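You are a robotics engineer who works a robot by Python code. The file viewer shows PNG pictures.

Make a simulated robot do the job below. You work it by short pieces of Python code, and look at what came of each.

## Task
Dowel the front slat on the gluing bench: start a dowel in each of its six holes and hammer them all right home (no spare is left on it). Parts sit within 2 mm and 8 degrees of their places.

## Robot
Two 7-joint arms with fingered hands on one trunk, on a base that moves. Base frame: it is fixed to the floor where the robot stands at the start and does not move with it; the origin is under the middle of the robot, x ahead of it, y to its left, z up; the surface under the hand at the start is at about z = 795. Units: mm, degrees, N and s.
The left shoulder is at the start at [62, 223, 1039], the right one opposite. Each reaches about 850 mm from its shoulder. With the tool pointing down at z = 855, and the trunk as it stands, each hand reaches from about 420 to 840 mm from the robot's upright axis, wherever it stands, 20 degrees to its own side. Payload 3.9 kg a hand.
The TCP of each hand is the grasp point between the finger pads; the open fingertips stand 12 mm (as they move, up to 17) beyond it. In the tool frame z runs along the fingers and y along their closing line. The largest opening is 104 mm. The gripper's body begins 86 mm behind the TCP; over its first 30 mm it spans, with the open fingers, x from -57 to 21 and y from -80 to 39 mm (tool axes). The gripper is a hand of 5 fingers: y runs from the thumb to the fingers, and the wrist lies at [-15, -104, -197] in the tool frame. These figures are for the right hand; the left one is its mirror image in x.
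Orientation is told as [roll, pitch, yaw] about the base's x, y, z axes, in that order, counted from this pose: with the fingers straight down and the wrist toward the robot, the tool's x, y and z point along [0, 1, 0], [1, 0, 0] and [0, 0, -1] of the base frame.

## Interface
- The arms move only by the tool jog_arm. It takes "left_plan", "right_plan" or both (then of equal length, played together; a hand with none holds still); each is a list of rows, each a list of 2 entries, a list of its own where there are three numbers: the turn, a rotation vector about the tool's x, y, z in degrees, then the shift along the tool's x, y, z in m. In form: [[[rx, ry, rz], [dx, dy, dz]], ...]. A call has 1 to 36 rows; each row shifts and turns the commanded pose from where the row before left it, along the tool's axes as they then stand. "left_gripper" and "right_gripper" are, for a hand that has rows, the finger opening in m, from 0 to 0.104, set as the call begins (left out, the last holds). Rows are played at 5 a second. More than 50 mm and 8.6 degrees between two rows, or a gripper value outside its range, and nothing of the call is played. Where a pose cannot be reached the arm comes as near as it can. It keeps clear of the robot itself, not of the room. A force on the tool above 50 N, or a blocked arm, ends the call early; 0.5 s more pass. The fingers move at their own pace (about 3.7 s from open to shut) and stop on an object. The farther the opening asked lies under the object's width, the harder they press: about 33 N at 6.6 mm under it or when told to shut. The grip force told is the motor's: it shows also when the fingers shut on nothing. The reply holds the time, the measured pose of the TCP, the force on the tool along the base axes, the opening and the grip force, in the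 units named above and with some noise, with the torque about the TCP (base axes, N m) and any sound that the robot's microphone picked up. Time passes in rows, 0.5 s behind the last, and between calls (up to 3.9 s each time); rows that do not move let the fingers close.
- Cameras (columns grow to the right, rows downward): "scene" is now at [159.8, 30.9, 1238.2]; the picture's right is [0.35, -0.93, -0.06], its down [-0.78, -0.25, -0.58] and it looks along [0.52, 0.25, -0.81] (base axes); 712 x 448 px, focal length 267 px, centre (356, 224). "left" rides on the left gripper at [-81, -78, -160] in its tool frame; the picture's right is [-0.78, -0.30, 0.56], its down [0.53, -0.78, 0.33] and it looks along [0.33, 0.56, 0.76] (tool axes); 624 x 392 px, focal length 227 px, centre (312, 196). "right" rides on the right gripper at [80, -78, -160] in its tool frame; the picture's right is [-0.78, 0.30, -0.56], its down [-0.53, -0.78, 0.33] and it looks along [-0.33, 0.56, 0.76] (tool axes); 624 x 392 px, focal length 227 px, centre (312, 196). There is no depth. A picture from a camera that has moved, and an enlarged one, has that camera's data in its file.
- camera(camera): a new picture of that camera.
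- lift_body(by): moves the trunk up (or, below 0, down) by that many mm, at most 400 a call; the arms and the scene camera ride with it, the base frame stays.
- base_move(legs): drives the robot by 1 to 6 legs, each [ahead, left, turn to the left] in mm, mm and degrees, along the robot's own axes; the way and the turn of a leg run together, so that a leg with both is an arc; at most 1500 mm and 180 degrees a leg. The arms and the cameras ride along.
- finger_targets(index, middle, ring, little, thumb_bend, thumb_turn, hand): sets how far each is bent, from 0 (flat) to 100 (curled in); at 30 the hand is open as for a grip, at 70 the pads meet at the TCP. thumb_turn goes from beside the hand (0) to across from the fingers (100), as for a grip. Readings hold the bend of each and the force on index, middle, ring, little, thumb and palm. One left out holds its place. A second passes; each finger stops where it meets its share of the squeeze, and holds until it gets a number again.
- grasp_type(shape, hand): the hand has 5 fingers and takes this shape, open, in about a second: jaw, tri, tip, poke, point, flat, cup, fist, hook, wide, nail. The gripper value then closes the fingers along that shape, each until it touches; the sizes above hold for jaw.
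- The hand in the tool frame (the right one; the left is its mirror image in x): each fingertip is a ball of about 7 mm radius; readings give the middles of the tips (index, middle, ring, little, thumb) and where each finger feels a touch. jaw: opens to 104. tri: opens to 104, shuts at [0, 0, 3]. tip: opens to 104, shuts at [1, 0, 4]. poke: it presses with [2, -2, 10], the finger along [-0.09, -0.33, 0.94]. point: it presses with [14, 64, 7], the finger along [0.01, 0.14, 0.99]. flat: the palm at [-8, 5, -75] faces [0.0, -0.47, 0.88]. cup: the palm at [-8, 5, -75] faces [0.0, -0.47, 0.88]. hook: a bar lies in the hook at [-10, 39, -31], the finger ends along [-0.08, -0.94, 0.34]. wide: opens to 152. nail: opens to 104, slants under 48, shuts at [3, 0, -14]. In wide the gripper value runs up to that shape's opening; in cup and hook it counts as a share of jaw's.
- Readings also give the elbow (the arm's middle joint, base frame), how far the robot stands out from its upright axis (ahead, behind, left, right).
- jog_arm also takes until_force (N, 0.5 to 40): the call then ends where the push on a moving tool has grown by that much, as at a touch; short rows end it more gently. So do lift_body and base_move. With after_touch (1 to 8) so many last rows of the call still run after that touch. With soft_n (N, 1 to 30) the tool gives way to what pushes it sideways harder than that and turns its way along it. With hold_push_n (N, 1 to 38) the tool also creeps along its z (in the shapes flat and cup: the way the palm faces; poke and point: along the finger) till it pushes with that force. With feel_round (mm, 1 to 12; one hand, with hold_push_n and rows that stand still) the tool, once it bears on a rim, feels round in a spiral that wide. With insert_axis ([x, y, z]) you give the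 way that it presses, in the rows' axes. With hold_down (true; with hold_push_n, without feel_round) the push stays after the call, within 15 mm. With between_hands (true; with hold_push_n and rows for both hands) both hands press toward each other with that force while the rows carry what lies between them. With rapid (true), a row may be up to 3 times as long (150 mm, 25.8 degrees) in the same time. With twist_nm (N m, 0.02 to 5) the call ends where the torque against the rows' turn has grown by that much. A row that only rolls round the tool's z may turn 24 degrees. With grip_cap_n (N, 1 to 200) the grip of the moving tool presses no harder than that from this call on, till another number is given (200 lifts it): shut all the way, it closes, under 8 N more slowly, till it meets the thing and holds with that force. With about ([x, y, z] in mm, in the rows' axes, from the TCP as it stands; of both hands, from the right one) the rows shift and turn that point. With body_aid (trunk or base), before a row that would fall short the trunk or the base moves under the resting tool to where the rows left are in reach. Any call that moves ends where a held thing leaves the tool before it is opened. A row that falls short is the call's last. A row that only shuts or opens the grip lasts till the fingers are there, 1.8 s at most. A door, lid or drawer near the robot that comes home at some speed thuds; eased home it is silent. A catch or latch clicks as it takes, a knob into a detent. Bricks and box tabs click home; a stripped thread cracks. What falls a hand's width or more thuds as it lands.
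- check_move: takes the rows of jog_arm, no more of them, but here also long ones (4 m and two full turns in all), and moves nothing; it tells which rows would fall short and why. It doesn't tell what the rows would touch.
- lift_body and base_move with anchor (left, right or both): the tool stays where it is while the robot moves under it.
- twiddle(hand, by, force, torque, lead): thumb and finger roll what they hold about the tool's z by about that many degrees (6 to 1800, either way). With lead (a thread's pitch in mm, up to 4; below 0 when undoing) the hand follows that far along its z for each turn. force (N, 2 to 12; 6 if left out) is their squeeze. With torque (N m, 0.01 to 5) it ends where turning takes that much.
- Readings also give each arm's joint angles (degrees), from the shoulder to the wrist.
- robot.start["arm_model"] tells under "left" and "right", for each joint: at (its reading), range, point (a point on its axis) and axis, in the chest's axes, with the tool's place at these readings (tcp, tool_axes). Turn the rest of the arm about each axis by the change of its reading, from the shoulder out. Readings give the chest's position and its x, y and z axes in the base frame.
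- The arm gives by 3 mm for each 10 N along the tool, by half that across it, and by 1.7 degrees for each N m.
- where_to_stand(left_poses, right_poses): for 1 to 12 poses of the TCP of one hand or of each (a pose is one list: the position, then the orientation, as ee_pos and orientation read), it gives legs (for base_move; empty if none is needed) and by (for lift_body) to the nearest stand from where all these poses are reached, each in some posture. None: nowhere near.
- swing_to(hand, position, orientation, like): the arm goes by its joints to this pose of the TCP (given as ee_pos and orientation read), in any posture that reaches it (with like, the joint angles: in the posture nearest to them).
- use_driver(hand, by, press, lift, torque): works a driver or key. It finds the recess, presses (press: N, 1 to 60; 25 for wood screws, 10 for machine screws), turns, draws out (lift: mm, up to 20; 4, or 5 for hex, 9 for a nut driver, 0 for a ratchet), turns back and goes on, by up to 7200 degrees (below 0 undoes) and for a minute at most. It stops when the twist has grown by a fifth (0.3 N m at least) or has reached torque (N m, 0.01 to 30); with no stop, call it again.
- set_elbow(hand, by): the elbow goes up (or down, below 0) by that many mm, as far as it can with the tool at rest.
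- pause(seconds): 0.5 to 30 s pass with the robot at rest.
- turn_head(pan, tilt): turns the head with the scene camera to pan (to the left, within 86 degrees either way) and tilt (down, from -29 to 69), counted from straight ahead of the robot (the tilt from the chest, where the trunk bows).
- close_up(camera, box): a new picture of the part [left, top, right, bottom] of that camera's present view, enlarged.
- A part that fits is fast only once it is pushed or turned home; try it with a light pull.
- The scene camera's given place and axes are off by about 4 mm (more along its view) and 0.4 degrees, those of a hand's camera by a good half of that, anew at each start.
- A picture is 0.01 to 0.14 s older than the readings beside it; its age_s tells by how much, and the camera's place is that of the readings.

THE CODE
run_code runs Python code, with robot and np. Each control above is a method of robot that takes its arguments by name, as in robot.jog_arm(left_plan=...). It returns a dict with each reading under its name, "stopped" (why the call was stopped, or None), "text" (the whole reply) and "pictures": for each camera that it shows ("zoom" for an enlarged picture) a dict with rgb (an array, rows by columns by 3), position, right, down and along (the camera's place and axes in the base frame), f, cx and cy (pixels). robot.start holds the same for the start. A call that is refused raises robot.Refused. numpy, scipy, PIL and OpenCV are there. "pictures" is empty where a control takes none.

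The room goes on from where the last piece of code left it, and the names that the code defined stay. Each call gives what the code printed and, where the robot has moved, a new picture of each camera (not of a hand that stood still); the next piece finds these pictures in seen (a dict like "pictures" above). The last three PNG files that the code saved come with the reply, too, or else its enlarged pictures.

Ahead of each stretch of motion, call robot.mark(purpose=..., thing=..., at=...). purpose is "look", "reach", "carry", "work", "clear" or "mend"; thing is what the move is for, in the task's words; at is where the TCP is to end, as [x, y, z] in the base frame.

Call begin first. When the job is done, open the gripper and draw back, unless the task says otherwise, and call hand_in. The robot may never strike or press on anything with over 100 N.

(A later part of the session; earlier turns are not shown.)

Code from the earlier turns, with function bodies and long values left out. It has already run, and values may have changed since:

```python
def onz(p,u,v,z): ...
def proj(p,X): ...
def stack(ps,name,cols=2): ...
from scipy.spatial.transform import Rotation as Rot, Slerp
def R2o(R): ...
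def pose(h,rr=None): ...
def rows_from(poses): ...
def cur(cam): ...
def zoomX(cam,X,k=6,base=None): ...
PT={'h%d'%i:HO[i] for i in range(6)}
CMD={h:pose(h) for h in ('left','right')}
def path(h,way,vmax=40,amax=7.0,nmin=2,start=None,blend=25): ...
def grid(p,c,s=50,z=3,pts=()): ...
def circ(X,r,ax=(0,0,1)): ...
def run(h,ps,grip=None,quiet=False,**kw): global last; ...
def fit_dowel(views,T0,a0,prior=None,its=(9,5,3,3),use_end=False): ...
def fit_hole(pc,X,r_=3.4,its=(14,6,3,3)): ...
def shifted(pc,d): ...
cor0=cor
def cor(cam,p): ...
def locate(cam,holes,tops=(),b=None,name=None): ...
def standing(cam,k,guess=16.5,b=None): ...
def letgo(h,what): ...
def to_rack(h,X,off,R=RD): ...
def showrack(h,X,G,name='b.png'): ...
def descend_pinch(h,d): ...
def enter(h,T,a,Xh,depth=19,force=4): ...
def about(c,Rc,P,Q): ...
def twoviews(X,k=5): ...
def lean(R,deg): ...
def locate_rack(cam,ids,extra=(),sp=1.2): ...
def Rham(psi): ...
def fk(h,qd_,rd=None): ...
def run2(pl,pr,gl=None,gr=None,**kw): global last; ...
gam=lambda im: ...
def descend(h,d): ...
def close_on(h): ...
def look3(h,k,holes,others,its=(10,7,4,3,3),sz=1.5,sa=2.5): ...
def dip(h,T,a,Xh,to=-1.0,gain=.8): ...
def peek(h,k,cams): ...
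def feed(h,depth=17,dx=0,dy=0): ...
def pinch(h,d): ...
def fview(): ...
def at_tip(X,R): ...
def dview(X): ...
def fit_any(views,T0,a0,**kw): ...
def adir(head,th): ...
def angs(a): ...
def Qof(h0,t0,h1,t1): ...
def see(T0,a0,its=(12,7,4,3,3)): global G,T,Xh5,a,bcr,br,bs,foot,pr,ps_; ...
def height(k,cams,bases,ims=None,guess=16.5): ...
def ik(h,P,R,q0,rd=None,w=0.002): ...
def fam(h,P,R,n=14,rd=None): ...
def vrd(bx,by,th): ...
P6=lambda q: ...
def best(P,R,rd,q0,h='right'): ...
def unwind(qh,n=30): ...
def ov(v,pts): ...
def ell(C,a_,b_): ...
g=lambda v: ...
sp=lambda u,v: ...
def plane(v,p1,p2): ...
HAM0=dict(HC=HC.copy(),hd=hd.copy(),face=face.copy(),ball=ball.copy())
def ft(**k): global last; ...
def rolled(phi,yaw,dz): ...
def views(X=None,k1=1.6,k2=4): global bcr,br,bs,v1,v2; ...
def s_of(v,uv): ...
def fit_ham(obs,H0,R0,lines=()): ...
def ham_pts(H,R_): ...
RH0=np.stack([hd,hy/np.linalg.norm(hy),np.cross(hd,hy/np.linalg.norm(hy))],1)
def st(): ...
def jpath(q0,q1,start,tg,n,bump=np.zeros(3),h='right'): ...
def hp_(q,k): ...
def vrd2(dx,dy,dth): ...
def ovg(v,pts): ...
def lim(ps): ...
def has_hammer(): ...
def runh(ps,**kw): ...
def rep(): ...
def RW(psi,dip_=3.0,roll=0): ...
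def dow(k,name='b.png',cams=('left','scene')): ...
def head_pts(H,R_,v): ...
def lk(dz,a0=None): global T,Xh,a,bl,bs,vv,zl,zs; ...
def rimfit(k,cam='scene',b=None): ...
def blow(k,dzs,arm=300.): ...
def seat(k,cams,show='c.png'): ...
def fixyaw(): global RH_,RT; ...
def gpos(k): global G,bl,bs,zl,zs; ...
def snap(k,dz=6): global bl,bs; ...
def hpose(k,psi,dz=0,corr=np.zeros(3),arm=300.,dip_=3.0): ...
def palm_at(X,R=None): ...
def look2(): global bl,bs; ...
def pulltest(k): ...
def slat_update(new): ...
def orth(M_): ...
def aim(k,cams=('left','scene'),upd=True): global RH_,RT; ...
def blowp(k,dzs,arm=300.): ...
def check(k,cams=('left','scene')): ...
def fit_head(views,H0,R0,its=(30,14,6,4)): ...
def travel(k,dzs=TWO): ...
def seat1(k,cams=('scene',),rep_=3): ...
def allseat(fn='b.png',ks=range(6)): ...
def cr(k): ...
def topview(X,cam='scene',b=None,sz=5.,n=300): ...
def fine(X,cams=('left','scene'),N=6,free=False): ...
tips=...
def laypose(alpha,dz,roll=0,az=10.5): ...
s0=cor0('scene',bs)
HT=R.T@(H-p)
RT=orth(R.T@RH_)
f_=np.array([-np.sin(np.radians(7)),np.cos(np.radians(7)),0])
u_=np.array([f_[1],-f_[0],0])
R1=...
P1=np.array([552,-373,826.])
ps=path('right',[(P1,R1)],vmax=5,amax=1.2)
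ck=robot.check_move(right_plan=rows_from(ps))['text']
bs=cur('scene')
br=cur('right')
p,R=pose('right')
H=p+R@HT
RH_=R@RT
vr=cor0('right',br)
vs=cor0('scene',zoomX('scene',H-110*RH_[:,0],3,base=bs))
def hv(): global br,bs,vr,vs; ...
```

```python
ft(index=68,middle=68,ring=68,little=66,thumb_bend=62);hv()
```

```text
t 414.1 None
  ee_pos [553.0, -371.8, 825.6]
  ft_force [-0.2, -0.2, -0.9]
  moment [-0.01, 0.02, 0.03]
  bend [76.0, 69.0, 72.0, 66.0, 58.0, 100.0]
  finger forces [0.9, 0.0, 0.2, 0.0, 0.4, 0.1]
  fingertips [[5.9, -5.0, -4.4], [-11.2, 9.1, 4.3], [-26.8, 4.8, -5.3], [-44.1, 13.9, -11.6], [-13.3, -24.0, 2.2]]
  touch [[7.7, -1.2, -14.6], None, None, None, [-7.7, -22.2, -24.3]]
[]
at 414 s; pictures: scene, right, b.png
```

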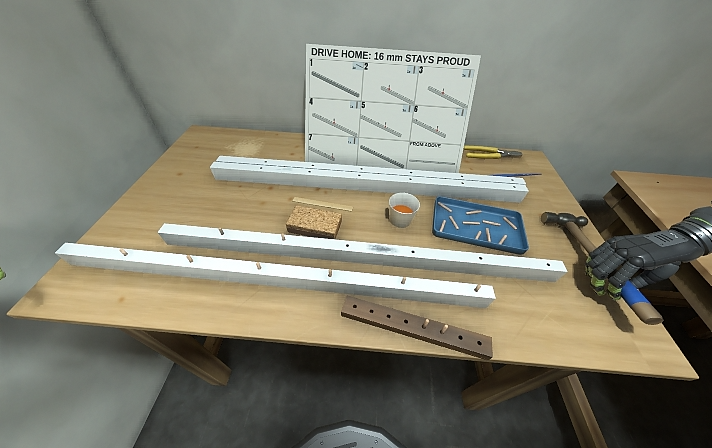

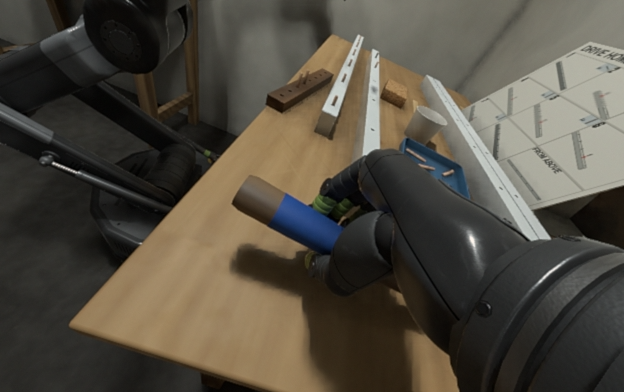

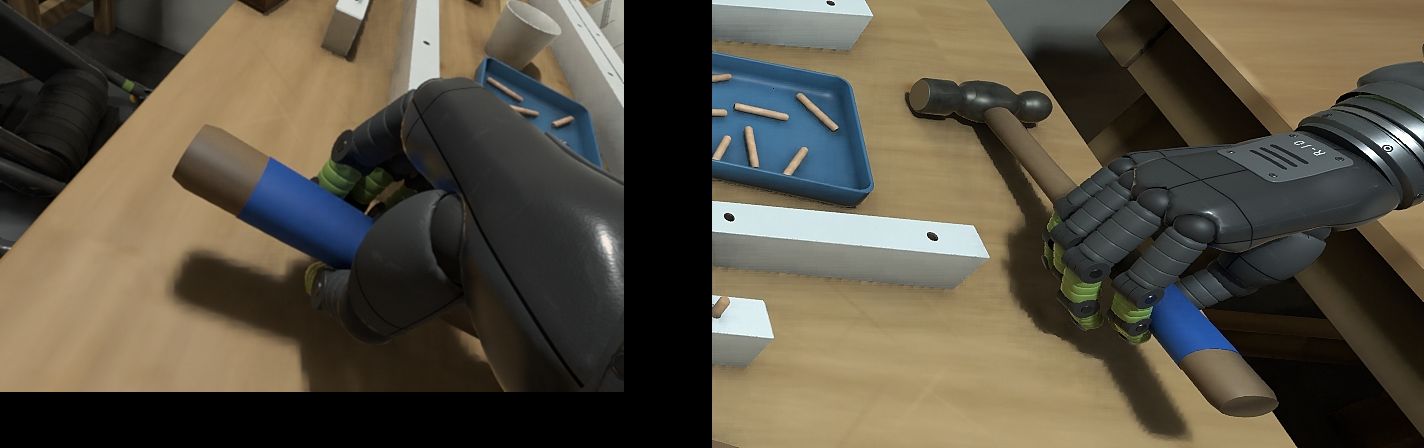

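```python
ft(index=54,middle=55,ring=55,little=56,thumb_bend=50);hv()
```

```text
t 415.5 None
  ee_pos [553.0, -372.0, 825.9]
  ft_force [0.5, -0.7, 0.0]
  moment [-0.06, -0.03, 0.02]
  bend [54.0, 55.0, 55.0, 56.0, 53.0, 100.0]
  finger forces [0.0, 0.0, 0.0, 0.0, 0.5, 0.0]
  fingertips [[5.9, 28.3, 4.4], [-11.4, 27.8, 3.6], [-27.6, 26.7, 0.4], [-44.8, 28.7, -12.6], [-21.4, -29.6, -1.0]]
  touch [None, None, None, None, [-22.5, -24.2, 3.4]]
[]
at 415 s; pictures: scene, right, b.png
```

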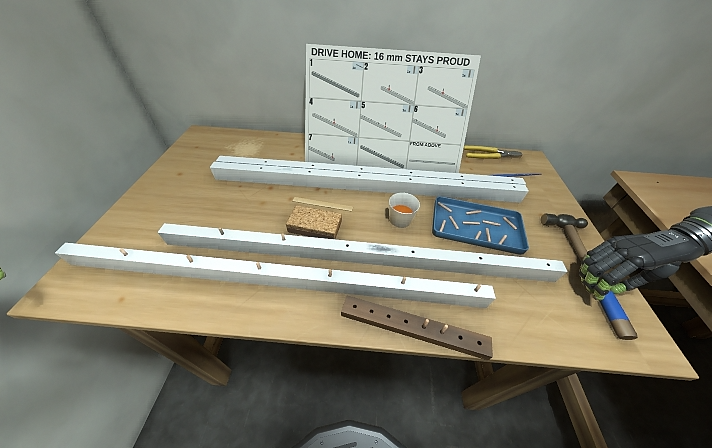

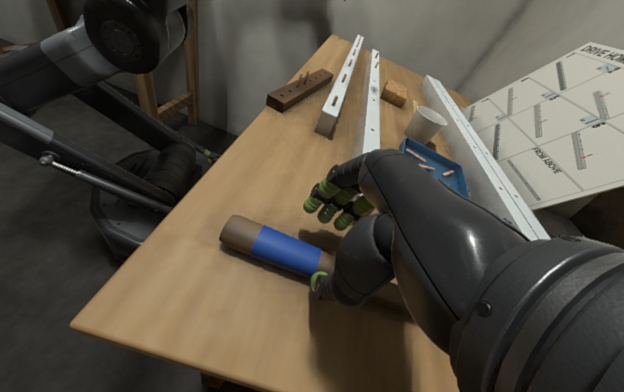

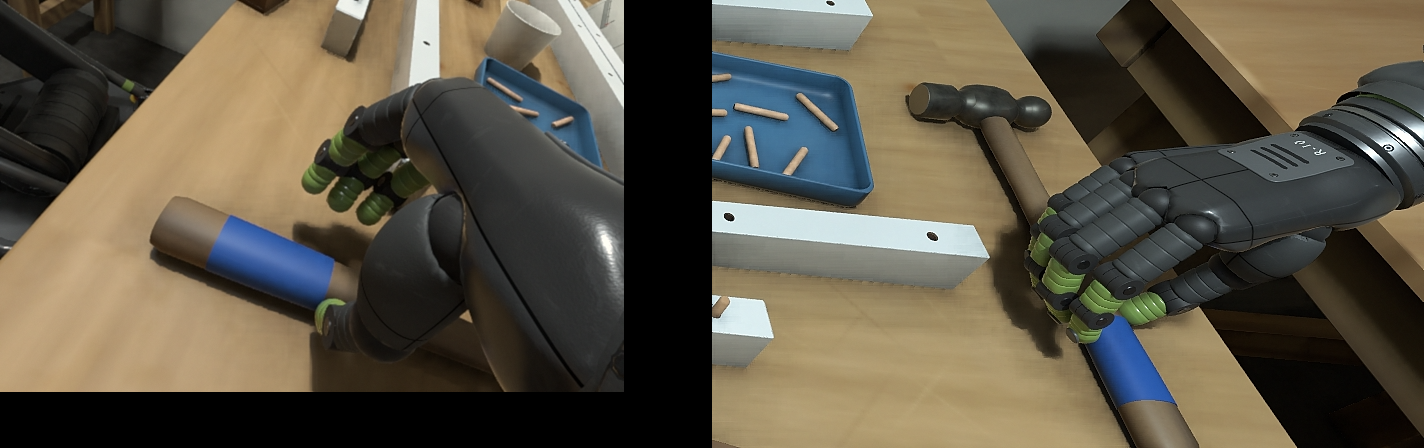

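```python
p,R=CMD['right'];Rup=orth(Rot.from_euler('z',-15,degrees=True).as_matrix()@R)
pr=path('right',[(p+[0,-6,35],R),(np.array([505,-395,965.]),Rup)],vmax=24,amax=5,blend=10)
pL,RL=CMD['left'];pl=path('left',[(pL+[-15,5,50],RL)],vmax=9)
print(lim(pr),lim(pl))
robot.mark(purpose='clear',thing='hammer and slat',at=[505.,-395.,965.])
run2(pl,pr,gl=70,gr=80)
bs=cur('scene');br=cur('right');bl=cur('left')
vs=cor0('scene',zoomX('scene',np.array([610,-375,805.]),2.5,base=bs))
stack([ovg(vs,[HAM0['HC'],HAM0['face'],HAM0['ball'],HAM0['HC']-268*RH0[:,0]]),cor0('scene',zoomX('scene',np.array([430,-30,815.]),3,base=bs))],'a.png',2)
new=check(0);allseat('c.png')
for k in range(3): print(k,fine(PT['h%d'%k],N=2))
```

```text
(8, np.float64(2.843773472481209), np.float64(21.84837432868084)) (8, np.float64(0.0), np.float64(7.600064117175074))
t 418.4 stopped: None
ee_pos [259.8, 550.0, 974.3] | orientation [-21.9, -0.5, 14.9] | ft_force [0.4, -0.4, -0.4] | moment [0.0, -0.01, -0.01] | gripper_width 72.8 | finger_force 0.0 | finger forces [0.0, 0.1, 0.1, 0.0, 0.0, 0.0] | fingertips [[-0.1, 41.5, 3.8], [7.1, -3.4, -47.5], [25.0, -6.9, -54.8], [37.1, -7.7, -61.3], [0.5, -42.6, 2.5]] | joint angles [64.3, 98.7, -39.1, 101.9, 120.1, -66.8, 1.2]
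  + left joints allow a turn about the tool's z of : [80.0, -70.0]
  + right joints allow a turn about the tool's z of : [80.0, -20.0]
t 418.4 stopped: None
ee_pos [506.4, -392.9, 965.6] | orientation [19.6, -13.1, 82.7] | ft_force [0.6, -0.6, -0.6] | moment [-0.04, 0.0, 0.02] | gripper_width 80.0 | finger_force 0.0 | finger forces [0.0, 0.0, 0.0, 0.0, 0.0, 0.0] | fingertips [[5.4, 47.8, 4.7], [-11.3, 46.2, 3.9], [-28.1, 46.7, 0.7], [-42.9, 48.3, -14.8], [0.0, -47.8, 2.8]] | joint angles [61.9, 114.9, -59.0, 82.2, -22.3, 100.9, 102.8]
  + left joints allow a turn about the tool's z of : [80.0, -70.0]
  + right joints allow a turn about the tool's z of : [80.0, -20.0]
slat moved {0: [0.1, -0.1], 1: [0.0, -0.1], 2: [0.1, -0.1], 3: [0.2, 0.0], 4: [0.2, -0.0], 5: [0.0, 0.2]}
0 off [ 0.05 -0.25] +- [0.   0.01] 16
1 off [0.54 0.16] +- [0. 0.] 27
2 off [ 0.09 -0.03] +- [0.01 0.01] 27
3 off [ 0.7  -0.57] +- [0.02 0.03] 26
4 off [ 0.55 -0.47] +- [0.01 0.  ] 26
5 off [ 0.33 -0.17] +- [0.   0.01] 27
0 (array([-0.06, -0.49, 16.07]), array([0.01, 0.01, 0.03]))
1 (array([ 0.43,  0.02, 16.04]), array([0.  , 0.01, 0.01]))
2 (array([ 0.04, -0.07, 16.  ]), array([0.01, 0.  , 0.01]))
at 418 s; pictures: scene, right, left, a.png, c.png
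```

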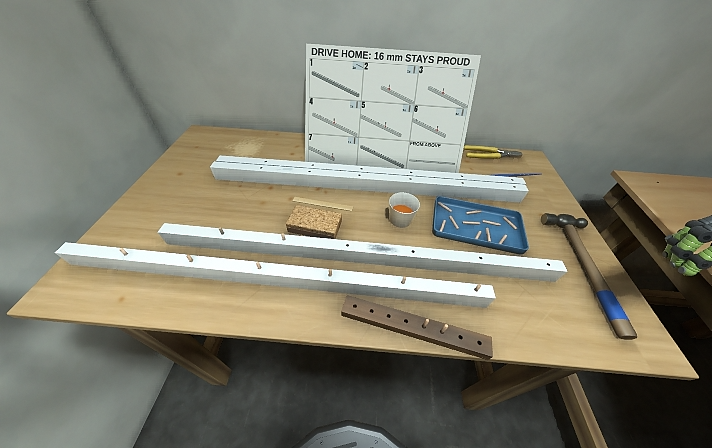

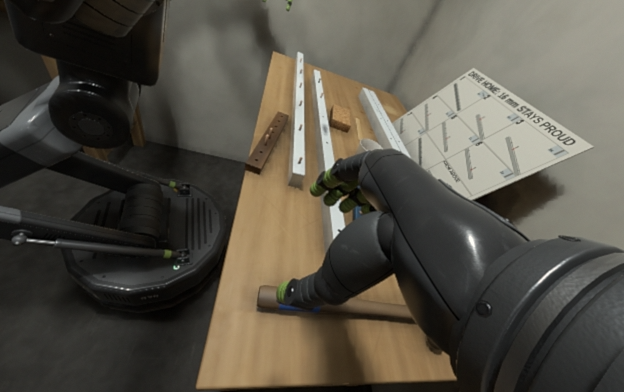

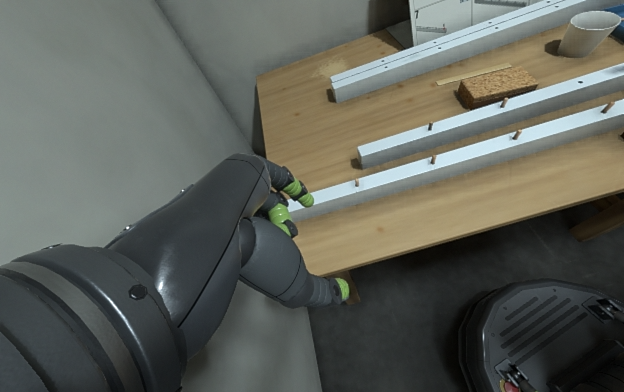

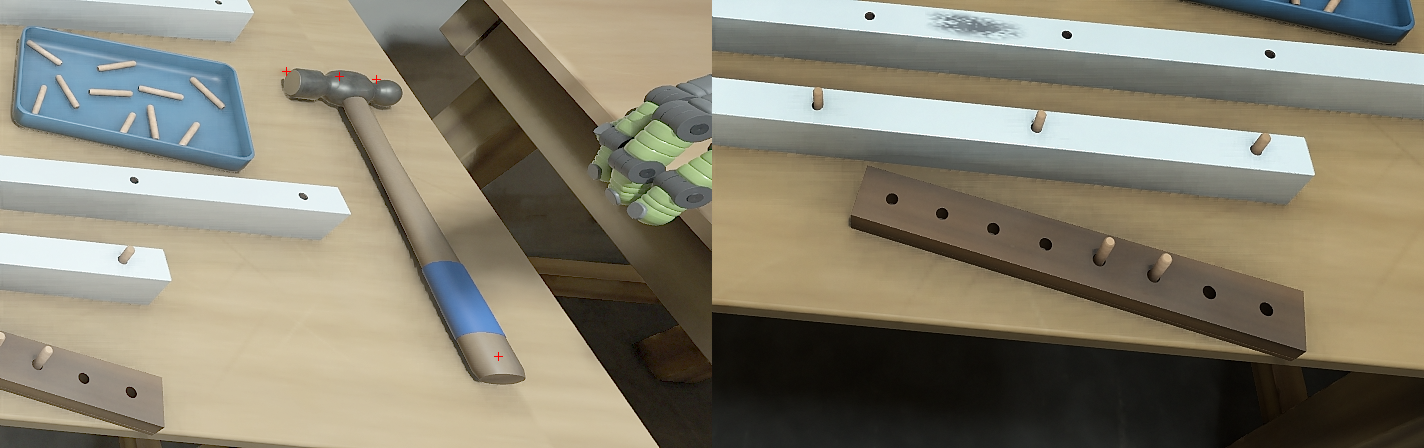

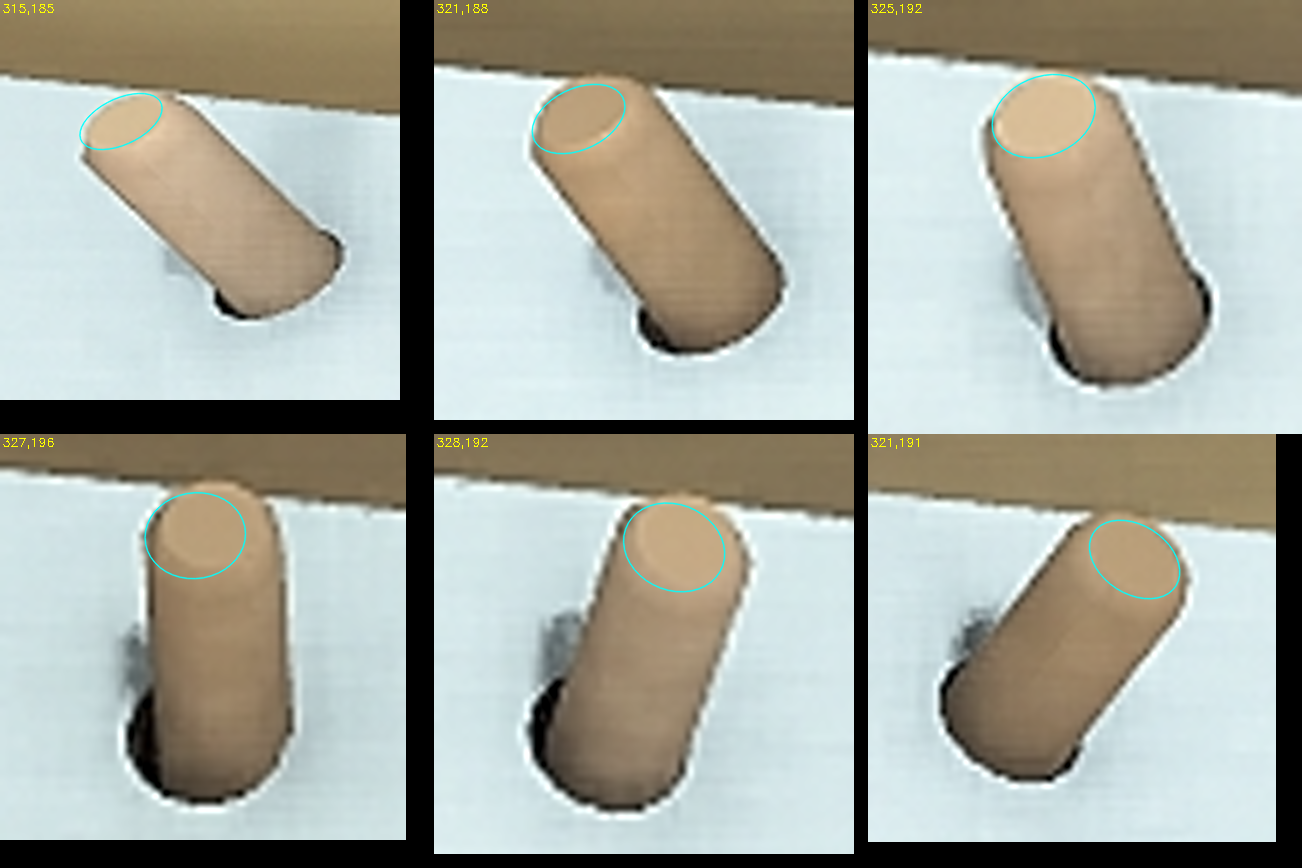

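```python
print('hammer head off',onz(vs,346,89,808.2)-HAM0['HC'])
pairs=[];ims=[]
for k in (3,4,5):
    z=cor0('right',zoomX('right',PT['h%d'%k]+[0,0,8],6,base=br));Xc,n,_=fit_hole(z,PT['h%d'%k],its=(16,10,6,4,3,3));print(k,Xc-PT['h%d'%k],n)
    X=PT['h%d'%k];zs=rimfit(k,'scene');Xs,n,_=fit_hole(zs,X,its=(10,6,3,3));vv=[shifted(z,X-Xc),shifted(zs,X-Xs)]
    T0=X+[0,0,16];a0=np.array([0,0,-1.])
    T,a,M,sd=fit_dowel(vv,T0,a0,prior=lambda T,a:np.array([*((T-T0)/3),*((a-a0)*40/3)]),its=(7,4,3,3));print('  top',T-X,'tilt',np.degrees(np.arccos(-a[2])))
    v=vv[0];ims.append(grid(v,proj(v,X+[0,0,8]),50,4,[proj(v,circ(X,3.4)),proj(v,circ(T,2.1,a))]))
stack(ims,'a.png',3)
```

```text
hammer head off [-16.95  -2.4    0.04]
3 [0.47 0.54 0.  ] 28
  top [ 0.71 -0.73 15.79] tilt 1.788362059728921
4 [0.57 1.37 0.  ] 25
  top [ 0.4  -0.66 15.86] tilt 2.120313837153117
5 [0.28 2.4  0.  ] 25
  top [ 0.34 -0.23 15.82] tilt 0.9234083139315926
at 418 s; pictures: a.png
```

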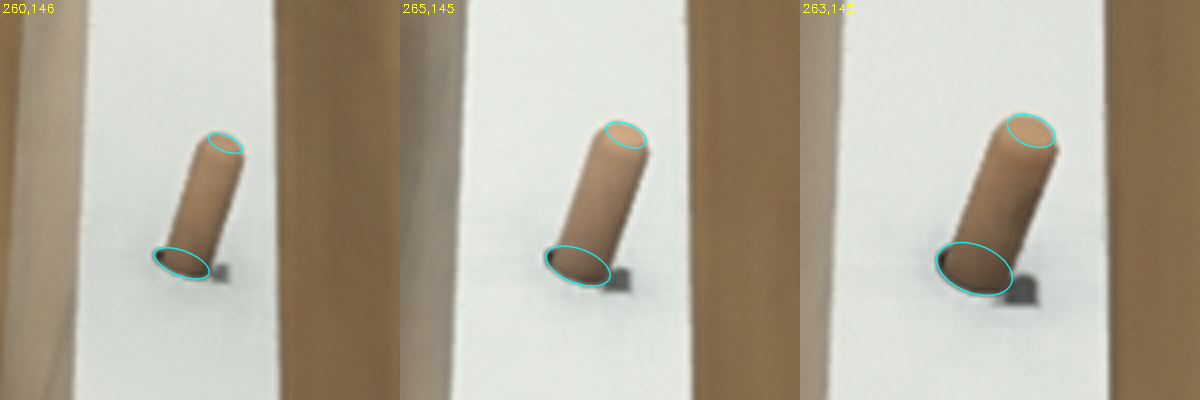

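Request:
hand_in()

```text
Handed in.
```

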